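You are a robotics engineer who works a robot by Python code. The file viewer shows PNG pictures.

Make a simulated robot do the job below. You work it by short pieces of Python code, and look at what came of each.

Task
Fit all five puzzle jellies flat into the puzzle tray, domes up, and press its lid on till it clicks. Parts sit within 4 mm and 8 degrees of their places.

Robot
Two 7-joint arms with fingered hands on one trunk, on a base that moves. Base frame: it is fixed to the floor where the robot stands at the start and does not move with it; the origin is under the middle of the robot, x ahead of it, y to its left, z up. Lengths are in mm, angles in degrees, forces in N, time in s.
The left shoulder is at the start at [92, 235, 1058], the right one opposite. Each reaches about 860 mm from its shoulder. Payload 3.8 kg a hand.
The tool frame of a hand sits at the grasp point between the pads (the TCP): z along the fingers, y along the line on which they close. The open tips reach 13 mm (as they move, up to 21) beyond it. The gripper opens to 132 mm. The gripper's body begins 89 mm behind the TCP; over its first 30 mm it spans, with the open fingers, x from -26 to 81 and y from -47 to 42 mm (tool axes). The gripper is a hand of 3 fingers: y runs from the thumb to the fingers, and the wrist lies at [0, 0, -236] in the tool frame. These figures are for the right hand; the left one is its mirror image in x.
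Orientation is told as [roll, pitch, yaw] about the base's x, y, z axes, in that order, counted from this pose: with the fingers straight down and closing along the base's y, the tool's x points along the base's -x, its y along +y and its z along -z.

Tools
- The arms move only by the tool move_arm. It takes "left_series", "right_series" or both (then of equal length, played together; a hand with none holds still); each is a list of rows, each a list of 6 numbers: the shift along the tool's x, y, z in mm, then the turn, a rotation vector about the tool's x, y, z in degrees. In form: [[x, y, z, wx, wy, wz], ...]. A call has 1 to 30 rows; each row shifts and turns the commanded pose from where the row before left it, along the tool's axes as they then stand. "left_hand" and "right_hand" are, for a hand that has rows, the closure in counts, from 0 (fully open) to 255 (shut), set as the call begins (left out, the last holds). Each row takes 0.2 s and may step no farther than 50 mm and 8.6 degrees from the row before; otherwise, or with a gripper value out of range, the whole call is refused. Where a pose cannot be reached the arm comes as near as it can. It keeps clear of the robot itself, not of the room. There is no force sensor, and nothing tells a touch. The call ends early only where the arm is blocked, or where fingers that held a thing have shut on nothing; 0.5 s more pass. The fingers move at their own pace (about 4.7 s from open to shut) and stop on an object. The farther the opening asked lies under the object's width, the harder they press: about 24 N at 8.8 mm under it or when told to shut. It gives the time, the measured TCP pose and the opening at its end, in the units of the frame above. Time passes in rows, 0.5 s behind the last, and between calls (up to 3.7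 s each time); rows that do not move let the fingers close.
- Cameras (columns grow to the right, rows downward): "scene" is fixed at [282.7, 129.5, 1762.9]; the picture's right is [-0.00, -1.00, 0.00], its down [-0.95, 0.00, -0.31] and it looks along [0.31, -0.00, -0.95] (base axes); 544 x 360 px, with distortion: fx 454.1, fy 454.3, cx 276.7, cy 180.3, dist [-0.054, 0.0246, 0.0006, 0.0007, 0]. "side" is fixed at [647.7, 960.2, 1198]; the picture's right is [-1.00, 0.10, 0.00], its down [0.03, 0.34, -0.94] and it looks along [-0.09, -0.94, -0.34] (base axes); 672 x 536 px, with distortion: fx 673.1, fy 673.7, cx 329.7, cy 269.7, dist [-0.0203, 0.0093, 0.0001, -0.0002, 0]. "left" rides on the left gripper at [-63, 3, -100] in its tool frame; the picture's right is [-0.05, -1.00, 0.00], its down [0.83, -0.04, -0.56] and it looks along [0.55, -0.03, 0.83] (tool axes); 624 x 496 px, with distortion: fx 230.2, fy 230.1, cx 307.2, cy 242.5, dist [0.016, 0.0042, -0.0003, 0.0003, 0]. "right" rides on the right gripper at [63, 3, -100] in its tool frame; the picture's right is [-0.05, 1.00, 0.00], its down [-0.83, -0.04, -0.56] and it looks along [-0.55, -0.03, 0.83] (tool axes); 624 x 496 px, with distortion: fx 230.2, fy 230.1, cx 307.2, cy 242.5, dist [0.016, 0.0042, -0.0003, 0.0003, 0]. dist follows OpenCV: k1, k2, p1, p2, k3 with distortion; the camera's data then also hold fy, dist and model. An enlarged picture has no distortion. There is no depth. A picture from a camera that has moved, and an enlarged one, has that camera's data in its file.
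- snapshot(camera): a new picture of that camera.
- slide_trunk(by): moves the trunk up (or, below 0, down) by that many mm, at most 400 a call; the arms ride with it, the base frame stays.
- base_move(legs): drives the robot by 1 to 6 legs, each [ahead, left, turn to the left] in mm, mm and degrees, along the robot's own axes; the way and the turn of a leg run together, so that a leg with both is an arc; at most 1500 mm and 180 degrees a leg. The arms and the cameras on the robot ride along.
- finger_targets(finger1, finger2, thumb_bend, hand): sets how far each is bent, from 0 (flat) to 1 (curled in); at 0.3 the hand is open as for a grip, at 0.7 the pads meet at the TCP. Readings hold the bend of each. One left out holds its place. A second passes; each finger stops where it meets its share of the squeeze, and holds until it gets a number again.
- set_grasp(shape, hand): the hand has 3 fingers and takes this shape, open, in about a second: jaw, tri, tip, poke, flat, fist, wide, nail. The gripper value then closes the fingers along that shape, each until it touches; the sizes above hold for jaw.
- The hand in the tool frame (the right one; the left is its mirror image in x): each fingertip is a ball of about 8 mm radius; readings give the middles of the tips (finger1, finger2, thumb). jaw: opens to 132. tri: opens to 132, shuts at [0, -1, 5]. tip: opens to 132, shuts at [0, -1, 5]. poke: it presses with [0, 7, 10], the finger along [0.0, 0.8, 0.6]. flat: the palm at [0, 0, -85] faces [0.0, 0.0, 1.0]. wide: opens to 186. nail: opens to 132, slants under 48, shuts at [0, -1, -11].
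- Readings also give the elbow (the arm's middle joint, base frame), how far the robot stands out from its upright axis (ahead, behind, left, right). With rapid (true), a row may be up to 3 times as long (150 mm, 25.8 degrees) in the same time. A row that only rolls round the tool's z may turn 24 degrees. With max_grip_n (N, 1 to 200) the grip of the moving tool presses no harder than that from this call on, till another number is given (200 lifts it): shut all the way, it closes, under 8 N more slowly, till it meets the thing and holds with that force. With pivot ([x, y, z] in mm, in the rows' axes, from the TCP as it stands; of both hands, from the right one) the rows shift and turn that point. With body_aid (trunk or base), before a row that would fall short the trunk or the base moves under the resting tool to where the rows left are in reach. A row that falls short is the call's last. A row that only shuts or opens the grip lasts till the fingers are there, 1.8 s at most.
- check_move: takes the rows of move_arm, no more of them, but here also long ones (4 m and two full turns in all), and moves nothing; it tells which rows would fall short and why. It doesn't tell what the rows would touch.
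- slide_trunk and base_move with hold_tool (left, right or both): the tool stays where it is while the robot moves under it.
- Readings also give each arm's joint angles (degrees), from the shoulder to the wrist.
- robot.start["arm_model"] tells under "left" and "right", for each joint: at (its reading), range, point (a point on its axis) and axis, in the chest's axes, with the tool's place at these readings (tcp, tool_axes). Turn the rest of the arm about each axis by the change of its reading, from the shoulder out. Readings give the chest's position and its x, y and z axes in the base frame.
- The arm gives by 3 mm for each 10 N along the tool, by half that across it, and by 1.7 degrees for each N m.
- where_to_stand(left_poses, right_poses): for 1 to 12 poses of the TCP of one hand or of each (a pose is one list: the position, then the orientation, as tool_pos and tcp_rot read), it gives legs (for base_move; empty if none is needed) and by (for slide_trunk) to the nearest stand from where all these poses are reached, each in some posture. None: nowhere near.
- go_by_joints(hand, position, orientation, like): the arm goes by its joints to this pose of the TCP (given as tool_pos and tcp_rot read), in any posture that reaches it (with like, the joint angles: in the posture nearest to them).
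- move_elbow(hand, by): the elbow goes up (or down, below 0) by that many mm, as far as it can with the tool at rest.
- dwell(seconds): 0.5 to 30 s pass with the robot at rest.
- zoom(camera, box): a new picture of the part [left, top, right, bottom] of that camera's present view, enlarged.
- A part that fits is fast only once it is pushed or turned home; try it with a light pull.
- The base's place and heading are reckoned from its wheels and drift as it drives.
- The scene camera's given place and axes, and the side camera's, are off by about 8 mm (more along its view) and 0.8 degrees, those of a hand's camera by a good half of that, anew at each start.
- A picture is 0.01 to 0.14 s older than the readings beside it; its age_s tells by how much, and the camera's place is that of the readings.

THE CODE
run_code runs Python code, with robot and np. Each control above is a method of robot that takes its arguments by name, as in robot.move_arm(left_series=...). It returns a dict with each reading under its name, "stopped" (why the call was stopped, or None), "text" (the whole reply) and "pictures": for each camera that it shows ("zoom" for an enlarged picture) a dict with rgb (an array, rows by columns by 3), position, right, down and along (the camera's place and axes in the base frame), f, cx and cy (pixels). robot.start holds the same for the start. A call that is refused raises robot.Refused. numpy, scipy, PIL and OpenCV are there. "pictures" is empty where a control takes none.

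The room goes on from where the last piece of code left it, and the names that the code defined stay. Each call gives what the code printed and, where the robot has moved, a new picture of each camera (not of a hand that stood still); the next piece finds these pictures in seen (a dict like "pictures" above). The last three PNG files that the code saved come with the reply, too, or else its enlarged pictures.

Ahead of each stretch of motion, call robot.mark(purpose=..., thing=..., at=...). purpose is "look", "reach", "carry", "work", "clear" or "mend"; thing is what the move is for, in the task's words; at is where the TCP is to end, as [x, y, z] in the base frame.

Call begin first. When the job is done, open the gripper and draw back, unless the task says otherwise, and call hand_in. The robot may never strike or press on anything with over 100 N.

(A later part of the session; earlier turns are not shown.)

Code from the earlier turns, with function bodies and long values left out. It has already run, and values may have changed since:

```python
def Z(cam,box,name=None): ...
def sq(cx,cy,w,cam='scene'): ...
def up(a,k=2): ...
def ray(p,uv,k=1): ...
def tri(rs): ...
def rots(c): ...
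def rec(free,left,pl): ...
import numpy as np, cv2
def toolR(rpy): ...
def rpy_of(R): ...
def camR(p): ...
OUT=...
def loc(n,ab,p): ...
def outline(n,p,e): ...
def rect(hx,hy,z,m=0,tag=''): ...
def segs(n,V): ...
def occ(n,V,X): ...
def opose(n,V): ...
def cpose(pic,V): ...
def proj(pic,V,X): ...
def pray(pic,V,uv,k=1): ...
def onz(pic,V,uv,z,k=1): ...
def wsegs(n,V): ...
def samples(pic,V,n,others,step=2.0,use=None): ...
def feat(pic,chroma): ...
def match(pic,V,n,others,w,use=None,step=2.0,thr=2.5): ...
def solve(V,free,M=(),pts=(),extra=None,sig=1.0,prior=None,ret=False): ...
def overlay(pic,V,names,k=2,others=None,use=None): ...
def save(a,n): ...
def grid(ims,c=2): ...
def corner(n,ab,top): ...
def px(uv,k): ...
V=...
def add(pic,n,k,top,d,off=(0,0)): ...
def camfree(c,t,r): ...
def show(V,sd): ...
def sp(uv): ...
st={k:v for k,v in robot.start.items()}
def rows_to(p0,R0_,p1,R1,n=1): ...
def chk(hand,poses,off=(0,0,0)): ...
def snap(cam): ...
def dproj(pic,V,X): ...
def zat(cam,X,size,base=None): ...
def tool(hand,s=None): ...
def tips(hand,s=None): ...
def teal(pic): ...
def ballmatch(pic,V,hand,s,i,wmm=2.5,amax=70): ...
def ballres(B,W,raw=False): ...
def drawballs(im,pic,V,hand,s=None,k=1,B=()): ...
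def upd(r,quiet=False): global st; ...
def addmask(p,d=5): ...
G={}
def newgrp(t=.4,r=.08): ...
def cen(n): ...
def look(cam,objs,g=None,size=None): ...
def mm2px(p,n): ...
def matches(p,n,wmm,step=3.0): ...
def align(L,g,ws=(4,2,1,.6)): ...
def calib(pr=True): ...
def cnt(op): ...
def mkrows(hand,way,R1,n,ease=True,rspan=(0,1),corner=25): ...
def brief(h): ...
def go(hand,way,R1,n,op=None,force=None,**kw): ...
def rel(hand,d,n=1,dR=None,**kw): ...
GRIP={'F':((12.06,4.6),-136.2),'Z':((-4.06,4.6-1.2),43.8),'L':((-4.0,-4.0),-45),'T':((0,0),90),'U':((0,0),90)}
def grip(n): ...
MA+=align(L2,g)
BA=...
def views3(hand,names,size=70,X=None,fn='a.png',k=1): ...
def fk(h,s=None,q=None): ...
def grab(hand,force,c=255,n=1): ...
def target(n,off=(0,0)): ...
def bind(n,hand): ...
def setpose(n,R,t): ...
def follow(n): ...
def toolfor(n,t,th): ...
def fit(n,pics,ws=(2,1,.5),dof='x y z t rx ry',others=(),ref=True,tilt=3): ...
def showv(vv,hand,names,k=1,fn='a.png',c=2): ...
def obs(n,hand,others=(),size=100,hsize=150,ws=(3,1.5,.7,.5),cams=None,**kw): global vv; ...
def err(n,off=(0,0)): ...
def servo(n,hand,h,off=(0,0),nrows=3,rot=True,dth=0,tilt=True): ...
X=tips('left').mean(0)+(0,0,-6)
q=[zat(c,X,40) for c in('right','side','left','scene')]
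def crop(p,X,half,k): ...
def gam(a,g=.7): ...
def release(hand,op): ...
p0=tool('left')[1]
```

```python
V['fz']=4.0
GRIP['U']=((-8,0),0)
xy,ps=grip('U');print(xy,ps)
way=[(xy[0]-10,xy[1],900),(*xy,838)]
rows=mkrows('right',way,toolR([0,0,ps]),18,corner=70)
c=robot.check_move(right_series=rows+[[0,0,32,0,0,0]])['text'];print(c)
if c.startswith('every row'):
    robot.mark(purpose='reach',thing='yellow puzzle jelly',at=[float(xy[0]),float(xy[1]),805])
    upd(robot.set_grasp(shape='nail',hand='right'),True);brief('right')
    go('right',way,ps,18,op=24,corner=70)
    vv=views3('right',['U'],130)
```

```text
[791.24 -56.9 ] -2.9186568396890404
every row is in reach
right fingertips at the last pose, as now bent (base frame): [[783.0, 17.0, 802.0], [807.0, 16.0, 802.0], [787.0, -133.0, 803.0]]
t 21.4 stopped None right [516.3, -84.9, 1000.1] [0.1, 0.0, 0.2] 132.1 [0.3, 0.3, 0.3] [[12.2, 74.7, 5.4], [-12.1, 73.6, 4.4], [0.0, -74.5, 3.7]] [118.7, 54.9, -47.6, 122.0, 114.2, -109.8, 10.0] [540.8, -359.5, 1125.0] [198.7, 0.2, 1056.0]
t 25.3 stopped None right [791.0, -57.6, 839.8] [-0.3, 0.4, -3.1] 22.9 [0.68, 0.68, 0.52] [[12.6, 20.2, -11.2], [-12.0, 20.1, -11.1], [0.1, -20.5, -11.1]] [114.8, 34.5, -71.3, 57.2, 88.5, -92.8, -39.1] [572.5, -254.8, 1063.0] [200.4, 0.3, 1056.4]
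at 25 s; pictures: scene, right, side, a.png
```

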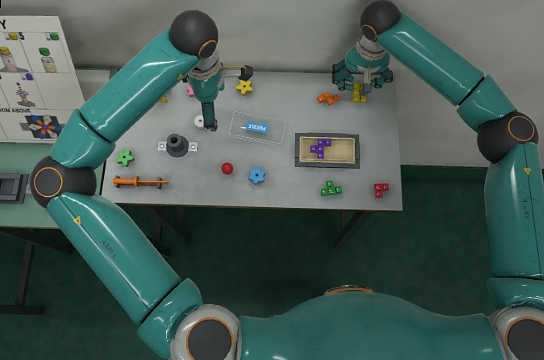

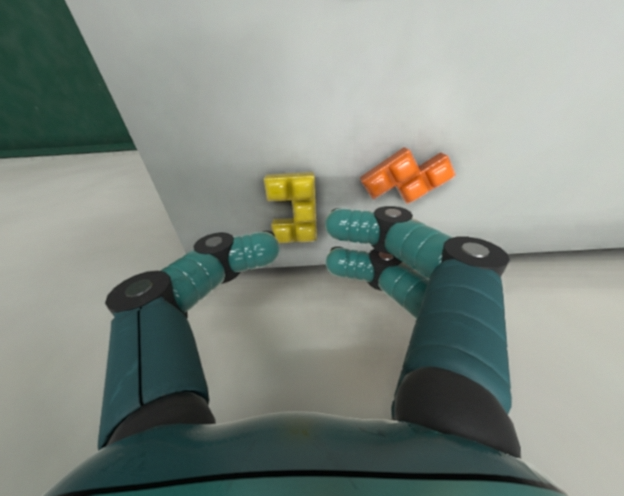

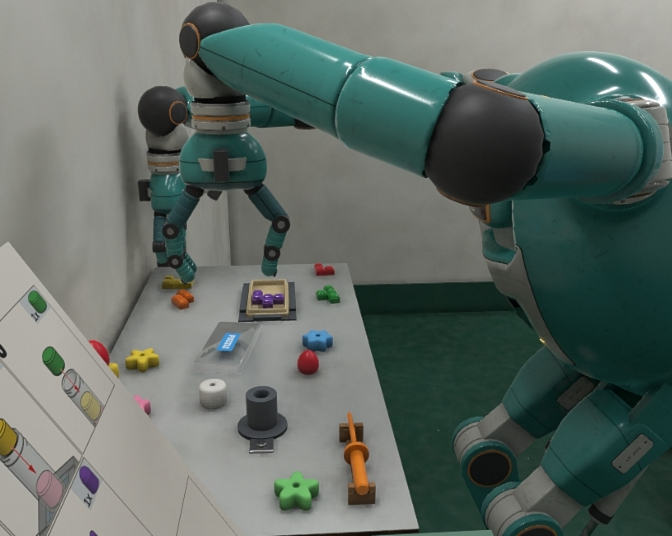

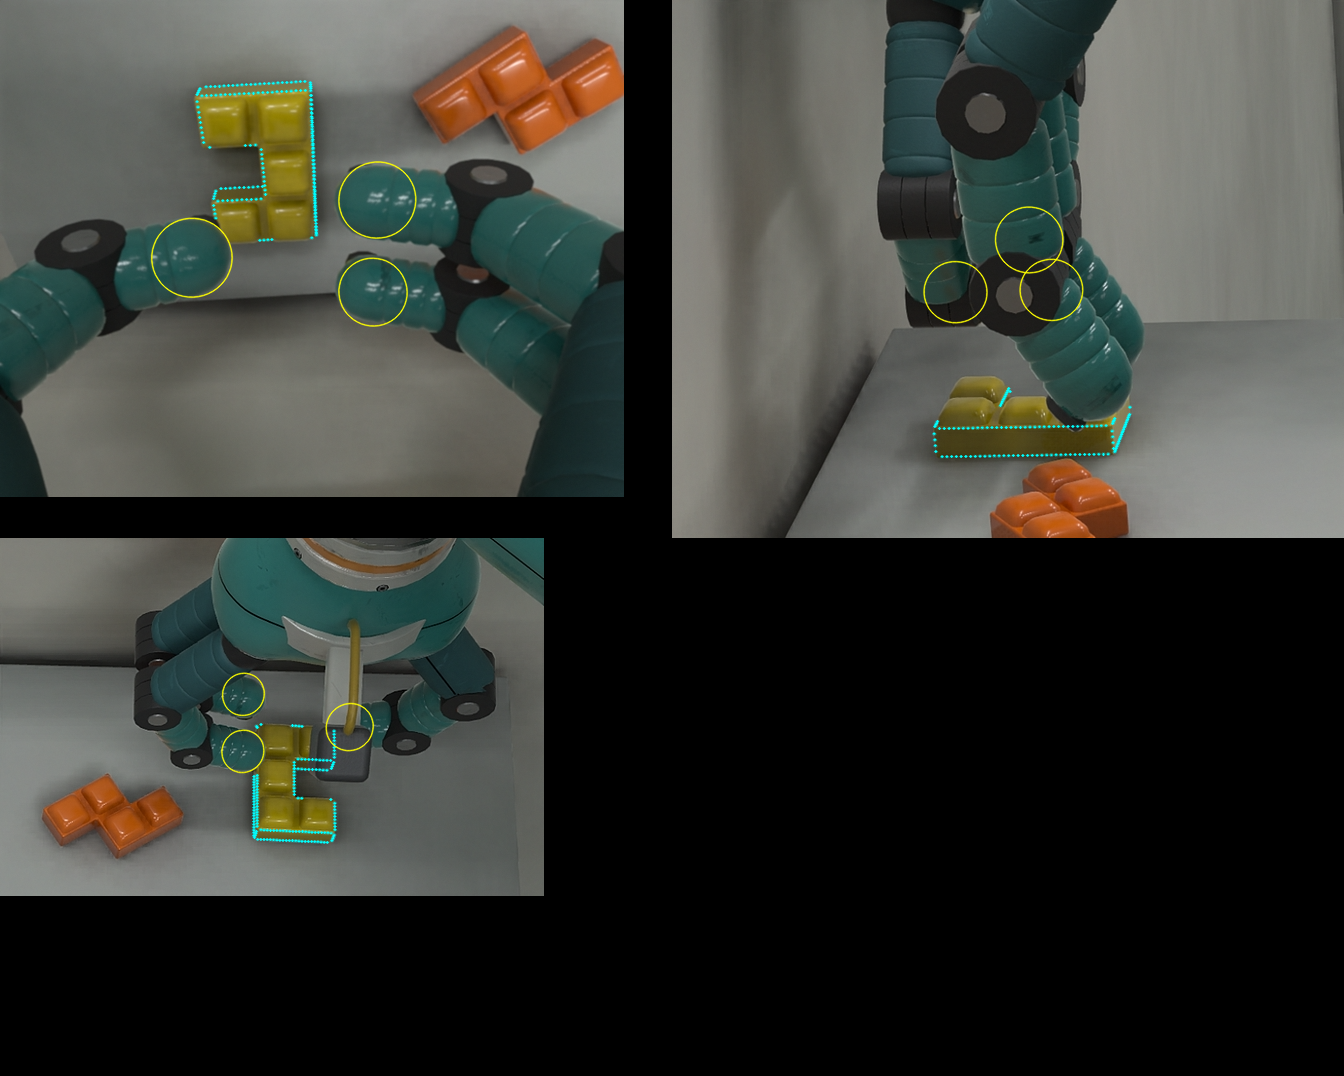

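```python
st4=dict(st);g=newgrp(.6,.1)
R2=look('right',['U','Z'],g,80);MA+=align(R2,g)
hf=zat('right',tips('right')[0]+(0,12,0),60);ht=zat('right',tips('right')[2]+(0,-12,0),60);hf['grp']=ht['grp']=g
sc=zat('scene',tips('right').mean(0),100)
for k in G:
    if G[k]==(.4,.08): G[k]=(.6,.1)
BA+=[dict(ballmatch(hf,V,'right',st4,0,1.5),grp=g),dict(ballmatch(ht,V,'right',st4,2,1.5),grp=g)]
calib()
save(grid([gam(drawballs(up(ht['rgb'],2),ht,V,'right',None,2,BA))[200:800],gam(drawballs(up(hf['rgb'],2),hf,V,'right',None,2,BA))[200:994]],1),'a.png')
save(gam(up(sc['rgb'],2.5)),'b.png')
```

```text
g11 [1.16, 1.08, 0.49, -0.25, 0.52, -0.1] [0.36, 0.58]
scene.a=0.15(1.56), scene.b=-0.65(1.61), scene.c=-1.17(0.67), scene.u=-0.82(0.09), scene.v=-0.05(0.08), scene.w=-0.15(0.08), side.a=0.90(1.15), side.b=1.32(0.52), side.c=-2.22(0.61), side.u=-0.16(0.02), side.v=0.07(0.08), side.w=-0.01(0.03), right.a=1.67(0.43), right.b=1.55(0.39), right.c=-8.42(0.42), right.u=0.15(0.11), right.v=0.05(0.12), right.w=0.14(0.10), left.a=-0.73(0.38), left.b=-1.73(0.40), left.c=-5.00(0.44), left.u=-0.15(0.12), left.v=0.07(0.11), left.w=0.74(0.11), U.x=790.97(0.50), U.y=-64.91(0.43), U.t=-2.86(0.14), Z.x=776.30(0.44), Z.y=8.14(0.42), Z.t=30.64(0.15), T.x=558.61(0.43), T.y=11.45(0.42), T.t=8.55(0.16), L.x=552.06(0.53), L.y=-101.95(0.43), L.t=2.98(0.20), F.x=712.86(0.48), F.y=418.07(0.40), F.t=36.09(0.12), hold.x=647.47(0.42), hold.y=14.84(0.39), hold.t=-1.75(0.09), lid.x=699.98(0.35), lid.y=173.74(0.39), lid.t=-11.59(0.16), tray.x=647.53(0.42), tray.y=14.93(0.39), tray.t=-1.72(0.08), z0=800.38(0.41), e=0.62(0.02), h=8.09(0.04), px=41.27(0.05), py=73.23(0.07), pz=1.55(0.08)
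{'g2': [0.02, -0.02, -0.03, -0.02, -0.05, -0.03], 'g3': [-0.18, -0.25, 0.14, 0.02, -0.04, 0.01], 'g4': [-0.03, 0.24, 0.22, 0.07, 0.01, -0.02], 'g11': [0.2, 0.0, -0.34, -0.01, 0.05, -0.01]}
[0.2, 0.16, 0.22, 0.27, 0.21, 0.19, 0.23, 0.4, 0.2, 0.32, 0.14, 0.25, 0.08, 0.1, 0.73, 0.25, 0.26, 0.47, 0.17, 0.26, 0.14, 0.4, 0.19, 0.62, 0.36, 0.5, 0.28, 0.3, 0.16, 0.49, 0.52] [1.38, 0.87, 0.31, 0.73, 0.45, 0.22, 0.38, 0.44, 0.29, 0.35, 0.14]
at 25 s; pictures: a.png, b.png
```

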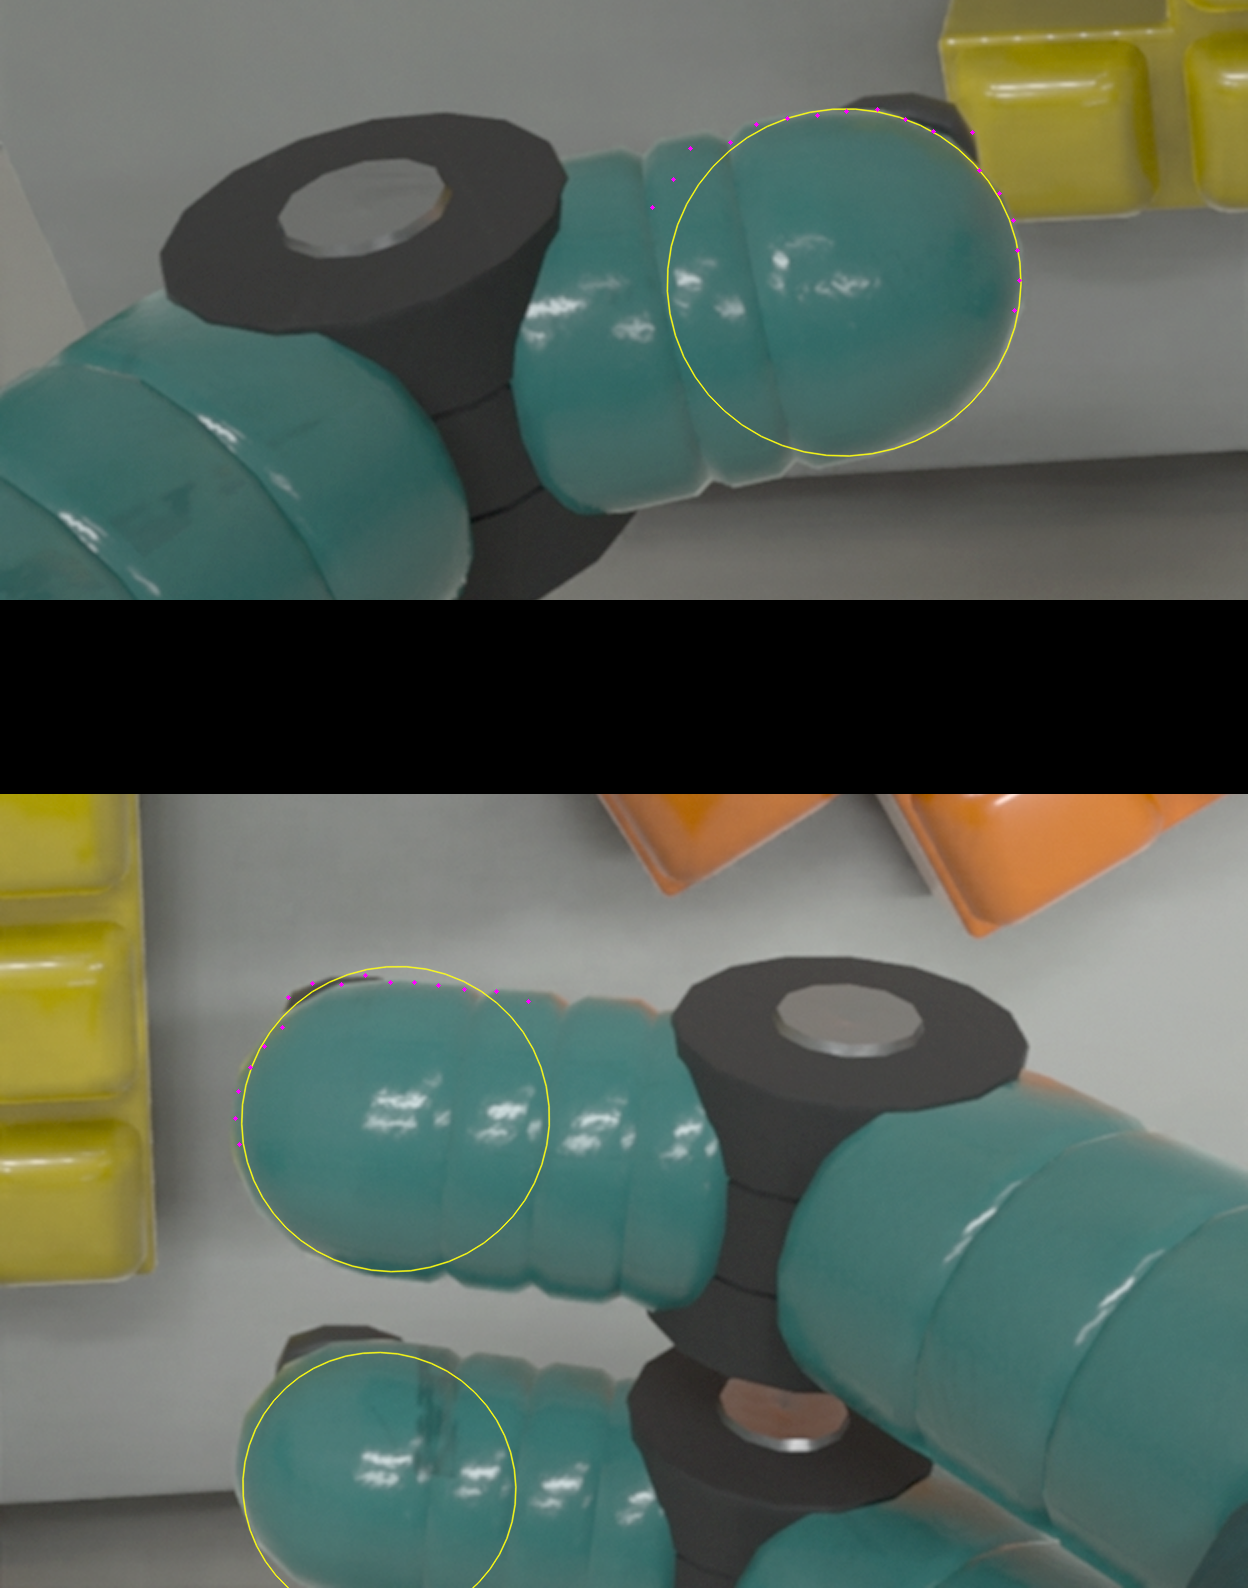

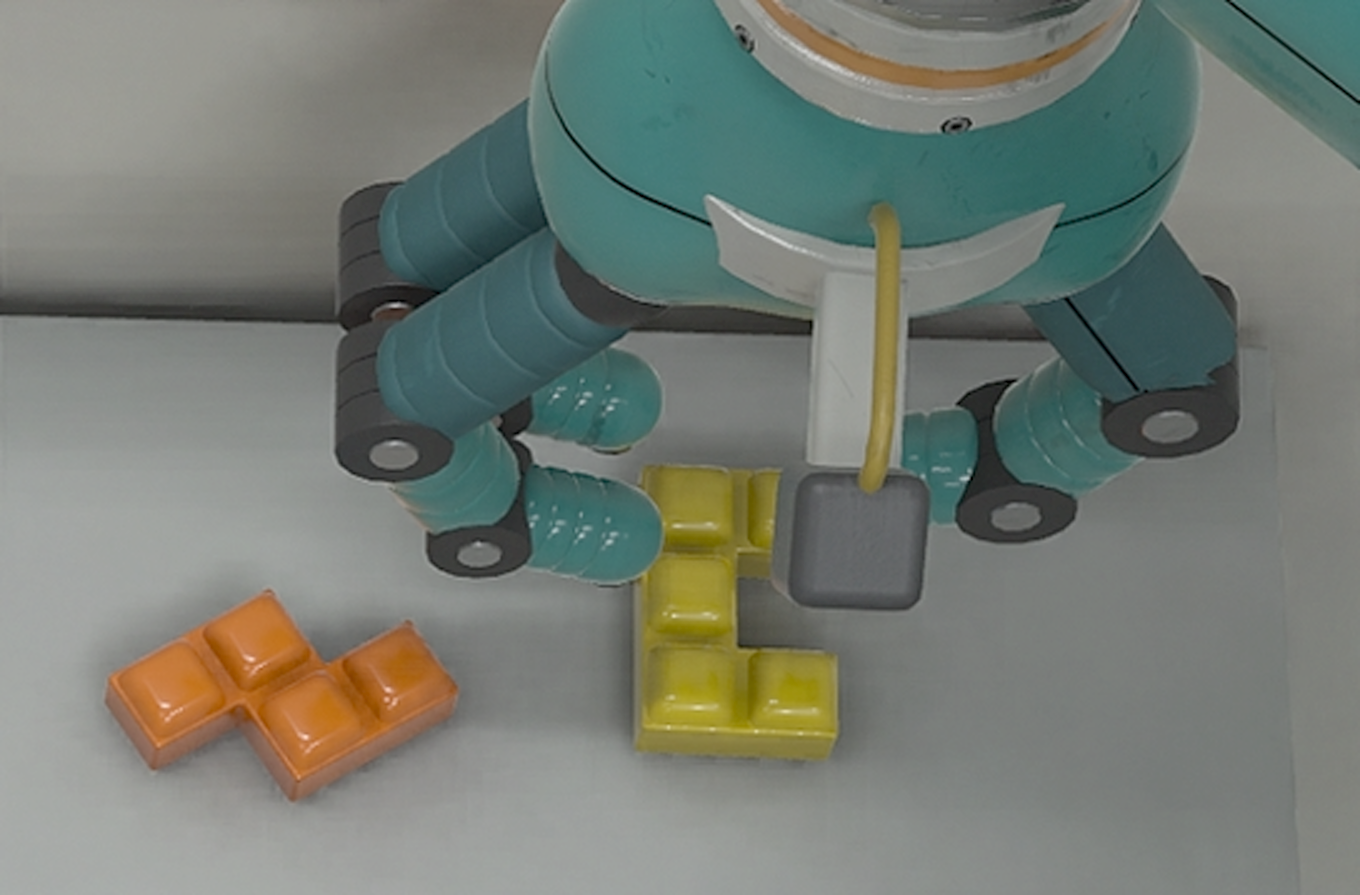

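```python
R,p=tool('right')
def intool(X): return R.T@(X-p)
def onx(pic,uv,k,x):
    o,d=pray(pic,V,uv,k);o=intool(o);d=R.T@d;return o+d*(x-o[0])/d[0]
a=tri([pray(hf,V,(849,1014-794+200),2),pray(sc,V,(480,554),2.5)]);print('finger distal cap',intool(a[0]),a[1])
a=tri([pray(ht,V,(362,202+200),2),pray(sc,V,(1016,517),2.5)]);print('thumb distal cap',intool(a[0]),a[1])
for x in (21.5,22.5): print('f cap',onx(hf,(849,420),2,x),onx(sc,(480,554),2.5,x),'mid',onx(sc,(393,456),2.5,x+.7))
for x in (10,11): print('t cap',onx(ht,(362,402),2,x),onx(sc,(1016,517),2.5,x),'mid',onx(sc,(1170,427),2.5,x+.7))
for w in (2.5,3.5,5): print('nail corner',w,onx(hf,(286,1003-594),2,12.2+w),onx(hf,(288,1340-594),2,-12.2+w),onx(ht,(957,305),2,w))
for n in 'UZ':
    Ro,t=opose(n,V);print(n,(np.c_[outline(n,16,.7),np.zeros(len(OUT[n]))]@Ro.T+t-p)@R)
```

```text
finger distal cap [ 20.88  40.34 -18.12] [np.float64(0.08497594997827249), np.float64(0.08497594997844482)]
thumb distal cap [  9.45 -41.02 -16.31] [np.float64(0.04011199003616877), np.float64(0.040111990036529925)]
f cap [ 21.5   39.92 -19.15] [ 21.5   40.51 -19.41] mid [ 22.2   57.09 -48.47]
f cap [ 22.5   39.16 -21.11] [ 22.5   40.73 -21.21] mid [ 23.2   57.29 -50.21]
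t cap [ 10.   -40.61 -17.11] [ 10.   -40.79 -17.36] mid [ 10.7  -57.28 -46.79]
t cap [ 11.   -39.79 -18.7 ] [ 11.   -40.41 -19.12] mid [ 11.7  -56.87 -48.49]
nail corner 2.5 [14.7  15.5  -1.19] [-9.7  15.93  0.97] [  2.5  -16.09   1.99]
nail corner 3.5 [15.7  15.31 -3.23] [-8.7  15.8  -0.45] [  3.5  -15.75   0.29]
nail corner 5 [17.2  15.03 -6.3 ] [-7.2  15.6  -2.58] [  5.   -15.24  -2.27]
U [[-23.88   8.31  39.21]
 [-24.01 -22.29  39.37]
 [ -9.41 -22.35  39.48]
 [ -9.34  -6.35  39.39]
 [  8.06  -6.43  39.51]
 [  7.99 -22.43  39.6 ]
 [ 22.59 -22.49  39.7 ]
 [ 22.72   8.11  39.54]]
Z [[18.17 92.93 39.06]
 [ 1.18 67.48 39.08]
 [14.48 58.6  39.22]
 [ 5.6  45.29 39.23]
 [17.74 37.18 39.35]
 [34.73 62.63 39.34]
 [21.43 71.51 39.2 ]
 [30.31 84.82 39.19]]
at 25 s; pictures: none, as the robot has not moved
```

```python
def tcp_from(pic,hand):
    R,p=tool(hand);g=pic['grp'];m=np.array([62.7*(1 if hand=='right' else -1),3.0,-99.8])
    return pic['position']+np.array([V.get(g+'.'+k,0) for k in 'abc'])-R@m
pe=tcp_from(hf,'right');print(pe,tool('right')[1],fk('right')[1])
pe=(pe+tool('right')[1])/2
xy,ps=grip('U');d=np.array([*xy,V['z0']+3.3])-pe;p0=tool('right')[1];print(d)
go('right',[p0+d*(1,1,.4),p0+d],ps,6,op=19)
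vv=views3('right',['U','Z'],90)
g=newgrp(.6,.1);vv[0]['grp']=g
def locate(L,g,hand):
    for w in(2,1,.5):
        M=[m for n,p in L for m in matches(p,n,w,2)];solve(V,camfree(g,1,.1),M,sig=max(1,2*w),prior={k:0 for k in camfree(g,1,1)})
    pe=tcp_from(L[0][1],hand);print('tcp by camera',pe,'reading',tool(hand)[1],'fk',fk(hand)[1]);return pe
locate([('U',vv[0])],g,'right');print(grip('U'))
```

```text
[790.52 -56.67 839.34] [791.  -57.6 839.8] [791.83 -57.49 839.83]
[  0.61   0.22 -35.89]
t 26.8 stopped None right [792.0, -55.8, 803.3] [0.3, -0.2, -2.6] 18.9 [0.7, 0.7, 0.53] [[12.1, 16.6, -10.5], [-12.0, 16.6, -10.9], [0.0, -18.8, -12.7]] [112.4, 34.2, -73.6, 57.7, 88.1, -88.3, -39.4] [573.5, -258.6, 1047.0] [200.2, 0.6, 1055.6]
tcp by camera [791.92 -56.25 802.87] reading [792.  -55.8 803.3] fk [792.61 -56.47 803.33]
(array([791.37, -56.92]), -2.856011013101127)
at 27 s; pictures: scene, right, side, a.png
```

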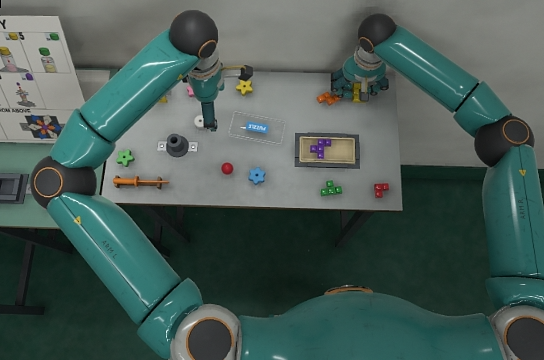

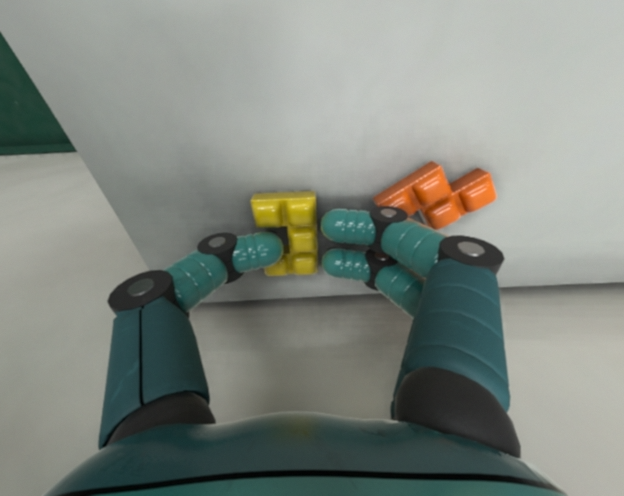

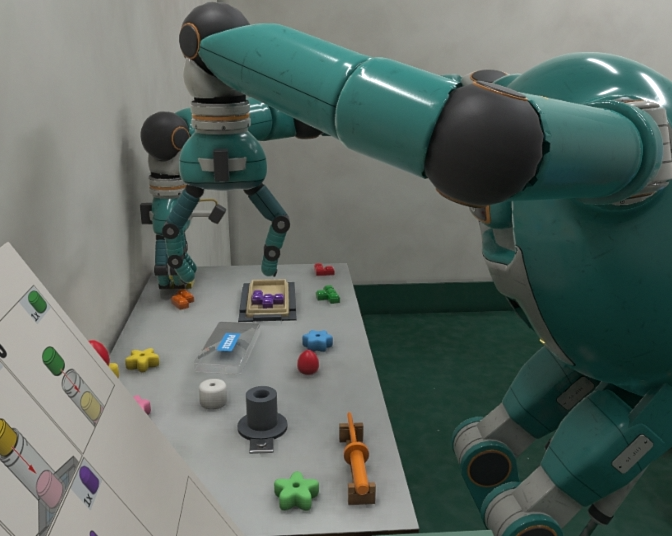

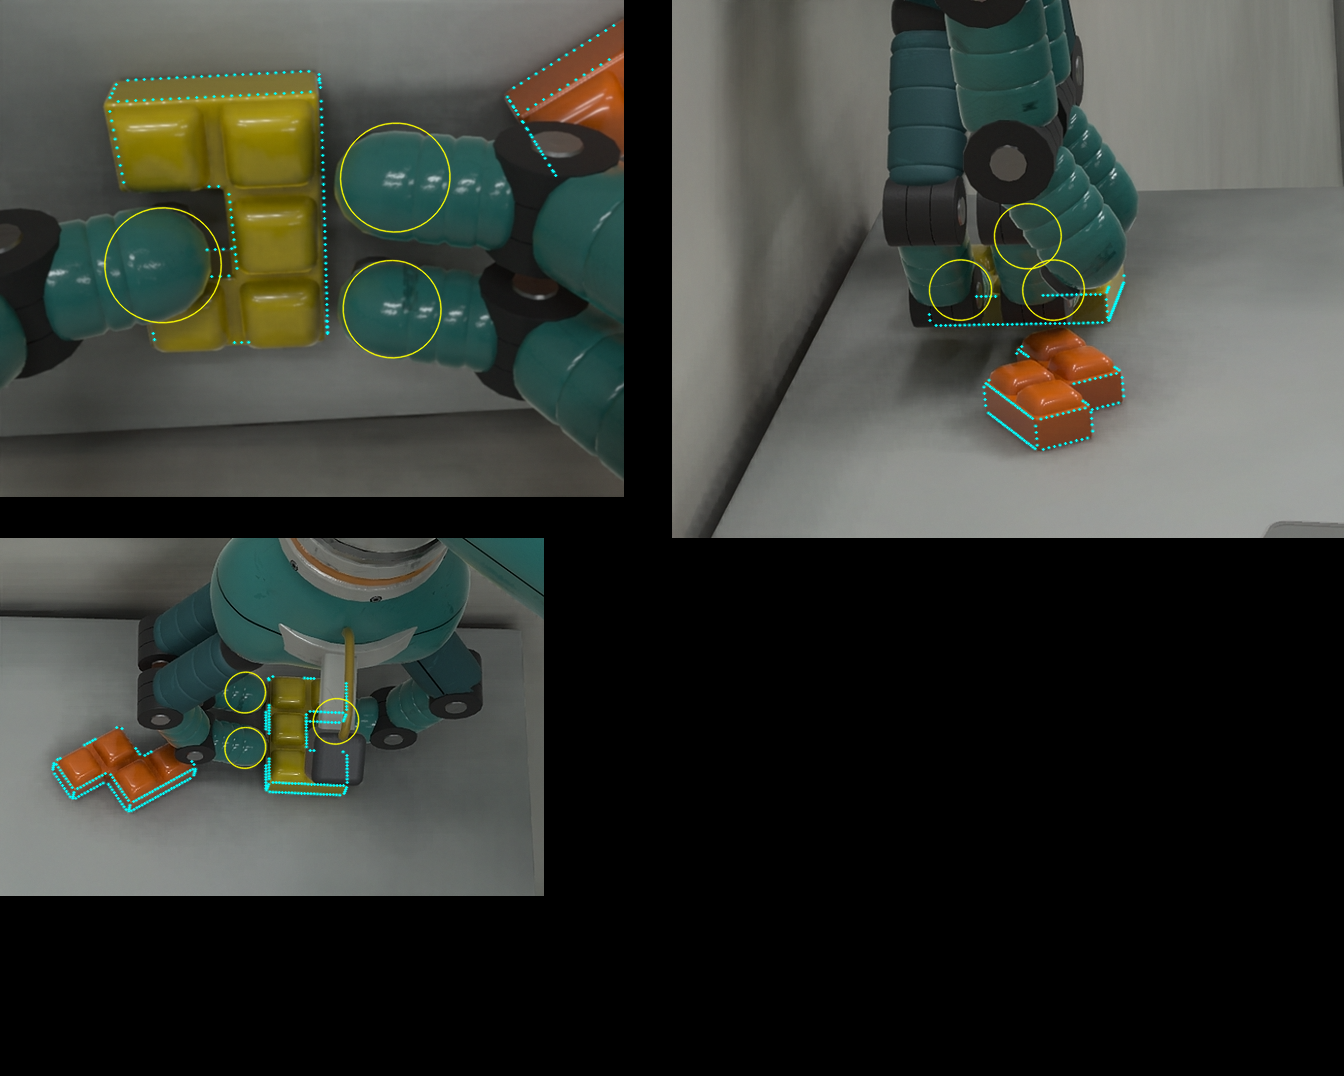

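```python
grab('right',5)
setpose('U@',*opose('U',V));bind('U@','right')
tU,thU=target('U');Rg,pg=toolfor('U@',tU,thU)
robot.mark(purpose='carry',thing='yellow puzzle jelly',at=[float(x) for x in pg+(0,0,8)])
rel('right',(-1,0,22),3)
follow('U@');obs('U@','right',size=70,hsize=90,ref=False,cams=['right','scene'])
```

```text
t 27.9 stopped None right [791.9, -55.8, 803.6] [0.3, -0.2, -2.6] 10.3 [0.72, 0.72, 0.57] [[12.0, 13.0, -10.4], [-11.9, 13.5, -10.8], [-0.3, -14.0, -12.0]] [112.4, 34.2, -73.6, 57.7, 88.1, -88.3, -39.4] [573.6, -258.4, 1050.8] [200.2, 0.5, 1055.6]
t 29.0 stopped None right [790.9, -58.1, 824.2] [0.4, -0.2, -2.6] 9.9 [0.72, 0.72, 0.57] [[12.0, 13.0, -10.4], [-12.1, 12.8, -11.1], [-0.3, -14.0, -12.0]] [113.9, 35.0, -72.6, 58.4, 88.7, -90.4, -39.1] [569.9, -261.1, 1056.7] [200.2, 0.5, 1055.6]
U@.x=789.53(0.40), U@.y=-65.35(0.21), U@.z=21.85(0.73), U@.t=-2.67(0.21), U@.rx=-0.79(0.68), U@.ry=0.18(0.37), g13.a=-0.46(0.42), g13.b=0.50(0.30), g13.c=-0.50(0.70), g13.u=0.03(0.12), g13.v=0.02(0.11), g13.w=0.03(0.11)
[('right', 'U@', 71, 0.26), ('scene', 'U@', 72, 0.28)]
at 29 s; pictures: scene, right, side, a.png
```

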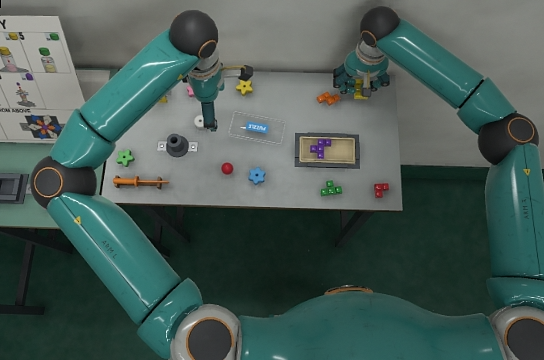

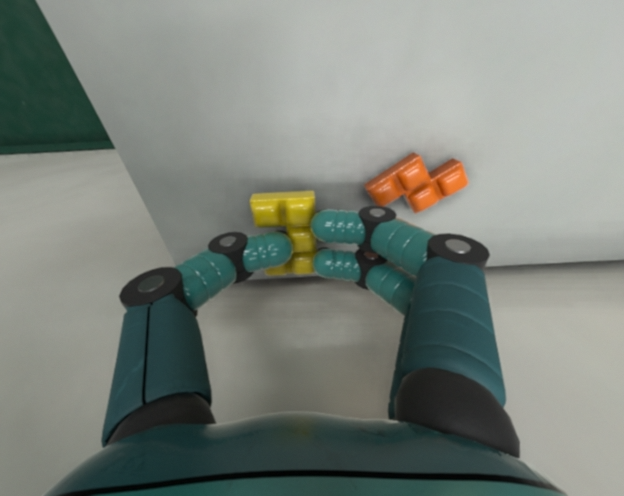

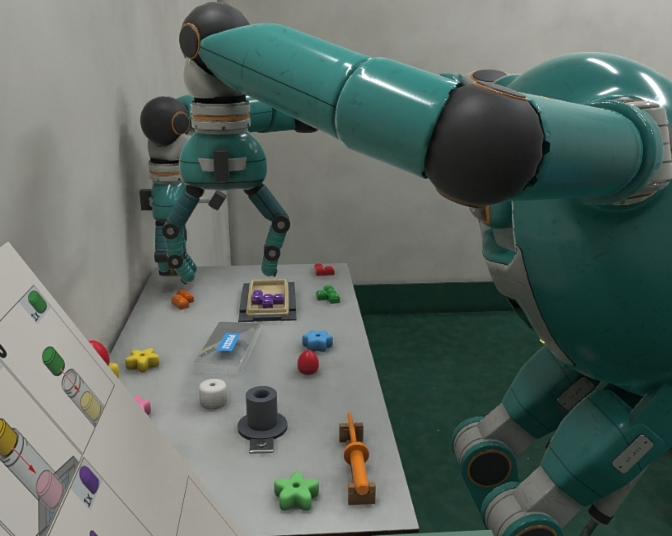

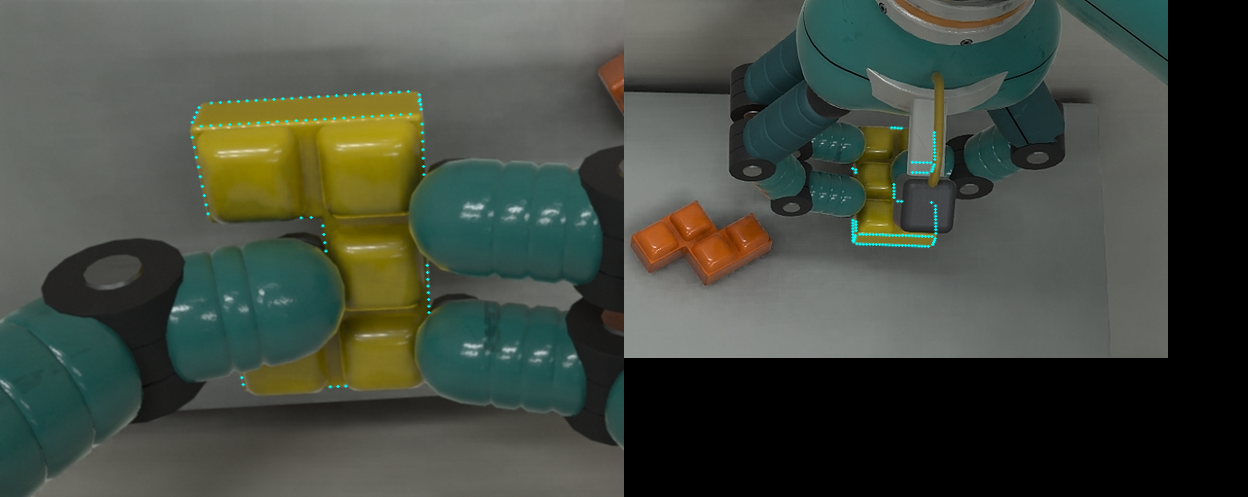

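```python
bind('U@','right');tU,thU=target('U');Rg,pg=toolfor('U@',tU,thU);print(pg,rpy_of(Rg))
p0=tool('right')[1]
go('right',[p0+(-12,8,16),pg+(0,0,36),pg+(0,0,17)],Rg,10,corner=20)
follow('U@');obs('U@','right',others=['F@'],size=70,hsize=130);err('U@')
```

```text
[649.97  62.16 806.46] [ 1.2  -0.34 -1.65]
t 31.4 stopped None right [649.9, 60.6, 821.6] [1.2, -0.6, -1.7] 9.8 [0.72, 0.72, 0.57] [[12.0, 13.0, -10.4], [-12.1, 12.8, -11.1], [-0.3, -14.0, -12.0]] [114.8, 30.0, -73.6, 85.9, 88.4, -89.3, -7.5] [573.2, -228.2, 1054.3] [199.6, 0.9, 1056.8]
U@.x=648.72(0.05), U@.y=52.93(0.12), U@.z=20.13(0.15), U@.t=-1.85(0.20), U@.rx=-0.19(0.64), U@.ry=-0.20(0.26), g14.a=0.14(0.22), g14.b=-0.23(0.25), g14.c=-0.25(0.25), g14.u=-0.01(0.10), g14.v=-0.06(0.10), g14.w=-0.07(0.08)
[('right', 'U@', 68, 0.24), ('right', 'hold', 22, 0.24), ('right', 'tray', 35, 0.18), ('right', 'F@', 13, 0.89), ('side', 'U@', 91, 0.32), ('scene', 'U@', 54, 0.39)]
error in tray frame [ 0.05 -1.98 16.13] yaw -0.13 tilt -0.19 -0.2
at 31 s; pictures: scene, right, side, a.png
```

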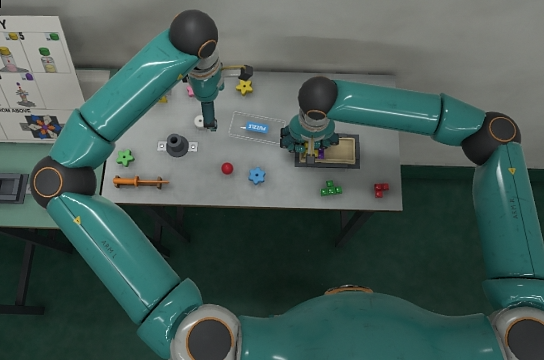

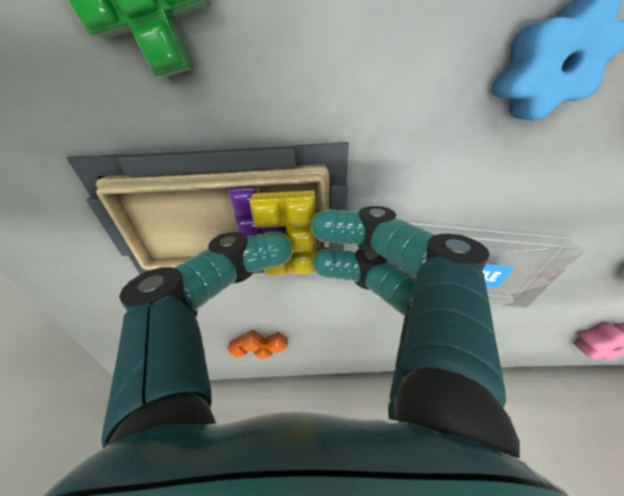

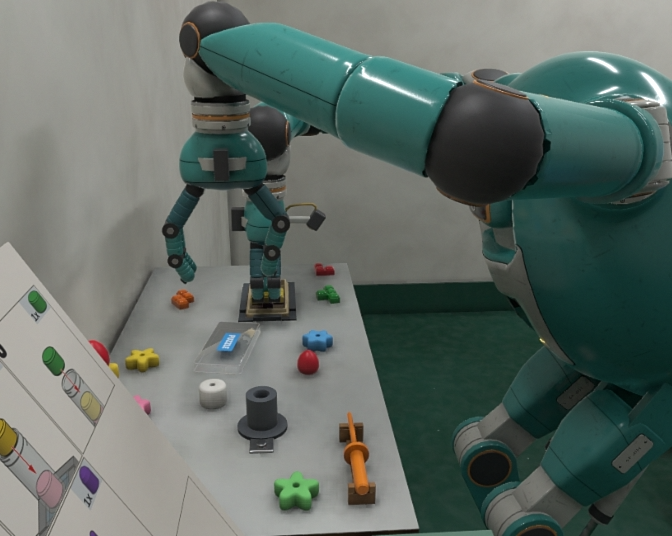

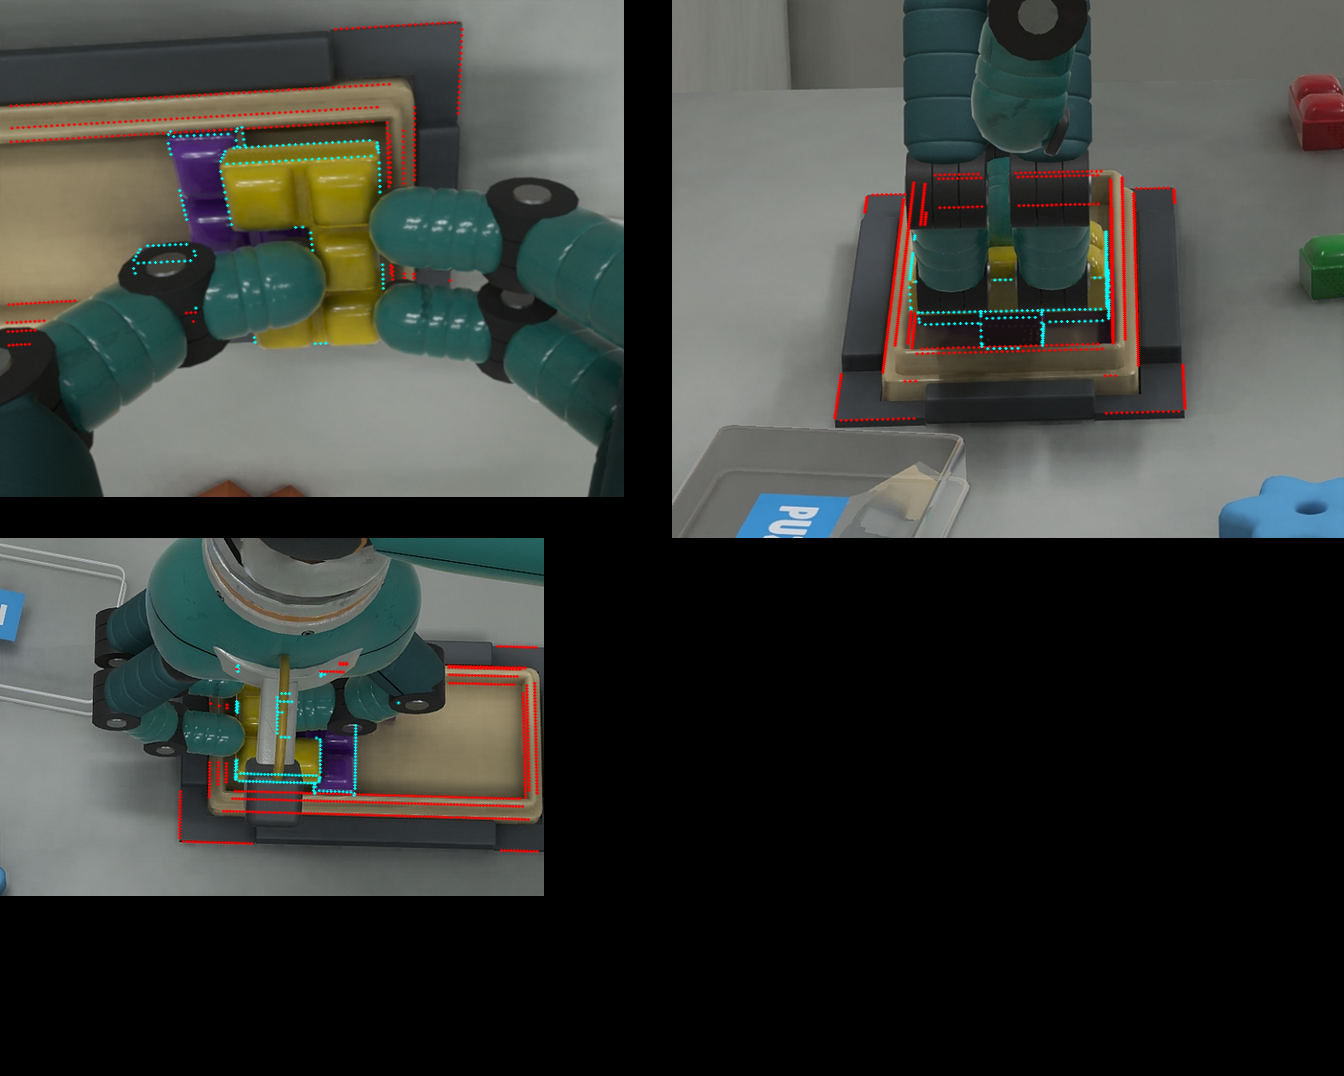

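```python
servo('U@','right',9.5,off=(0,-.2),rot=False)
obs('U@','right',others=['F@'],size=70,hsize=100,ws=(1.5,.7,.5));err('U@')
```

```text
shift [-0.    1.78 -6.63]
t 32.3 stopped None right [649.8, 64.9, 816.1] [1.2, -0.5, -1.7] 9.8 [0.72, 0.72, 0.57] [[12.0, 13.0, -10.4], [-12.1, 12.8, -11.1], [-0.3, -14.0, -12.0]] [114.4, 29.3, -73.9, 85.1, 87.9, -88.9, -7.7] [572.7, -229.3, 1050.2] [199.8, 0.9, 1056.6]
U@.x=649.31(0.06), U@.y=56.00(0.10), U@.z=13.02(0.14), U@.t=-1.72(0.18), U@.rx=-0.66(0.56), U@.ry=-0.09(0.27), g15.a=-0.03(0.23), g15.b=0.76(0.25), g15.c=-0.57(0.23), g15.u=-0.03(0.11), g15.v=0.03(0.11), g15.w=0.08(0.09)
[('right', 'U@', 69, 0.49), ('right', 'hold', 6, 0.01), ('right', 'tray', 22, 0.75), ('right', 'F@', 20, 0.89), ('side', 'U@', 88, 0.55), ('scene', 'U@', 52, 0.4)]
error in tray frame [0.55 1.1  9.02] yaw -0.01 tilt -0.66 -0.09
at 32 s; pictures: scene, right, side, a.png
```

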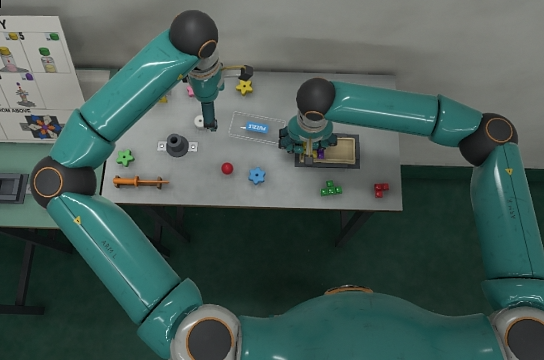

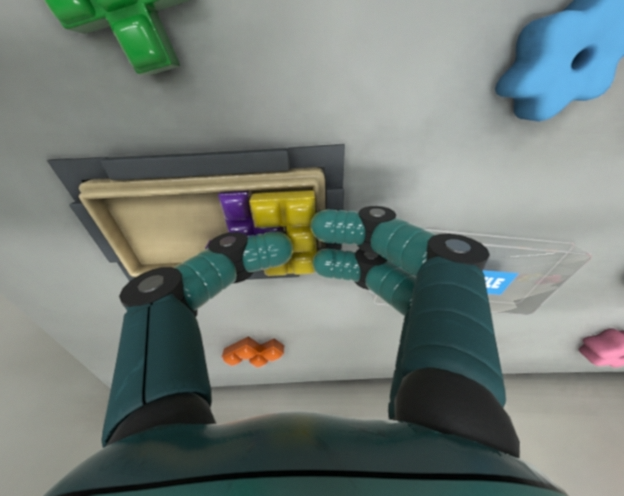

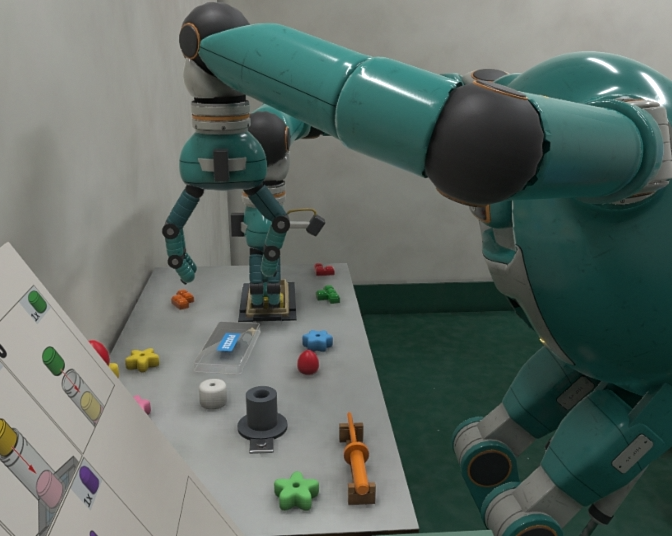

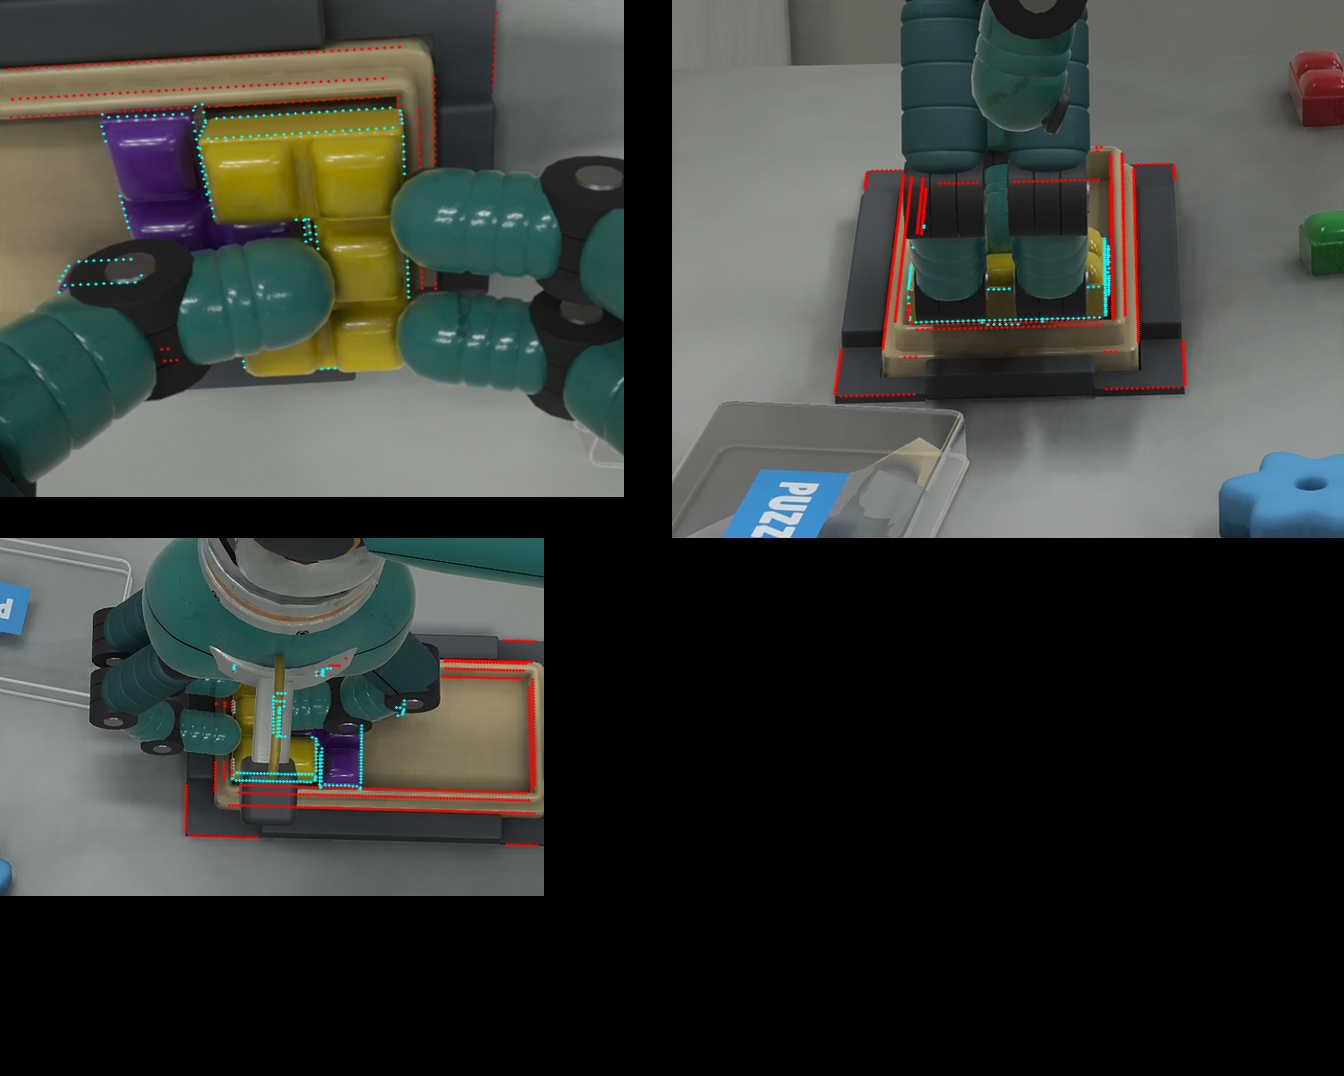

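```python
d=np.array([-.4,-1.05,-.3]);rel('right',d,1)
for k,x in zip('xyz',d): V['U@.'+k]+=x
obs('U@','right',others=['F@'],size=70,hsize=100,ws=(1.5,.7,.5));err('U@')
```

```text
t 32.8 stopped None right [650.1, 63.4, 815.9] [1.2, -0.5, -1.7] 9.8 [0.72, 0.72, 0.57] [[12.0, 13.0, -10.4], [-12.1, 12.8, -11.1], [-0.3, -14.0, -12.0]] [114.3, 29.5, -73.9, 85.4, 87.8, -88.9, -7.7] [572.4, -232.2, 1053.2] [199.8, 0.8, 1056.6]
U@.x=649.27(0.06), U@.y=54.86(0.11), U@.z=12.55(0.14), U@.t=-1.76(0.18), U@.rx=-0.83(0.58), U@.ry=0.01(0.26), g16.a=0.42(0.23), g16.b=0.55(0.25), g16.c=0.42(0.25), g16.u=-0.08(0.11), g16.v=-0.02(0.11), g16.w=0.11(0.09)
[('right', 'U@', 69, 0.47), ('right', 'hold', 6, 0.06), ('right', 'tray', 27, 0.96), ('right', 'F@', 16, 0.95), ('side', 'U@', 92, 0.49), ('scene', 'U@', 53, 0.57)]
error in tray frame [ 0.54 -0.04  8.55] yaw -0.05 tilt -0.83 0.01
at 33 s; pictures: scene, side, a.png
```

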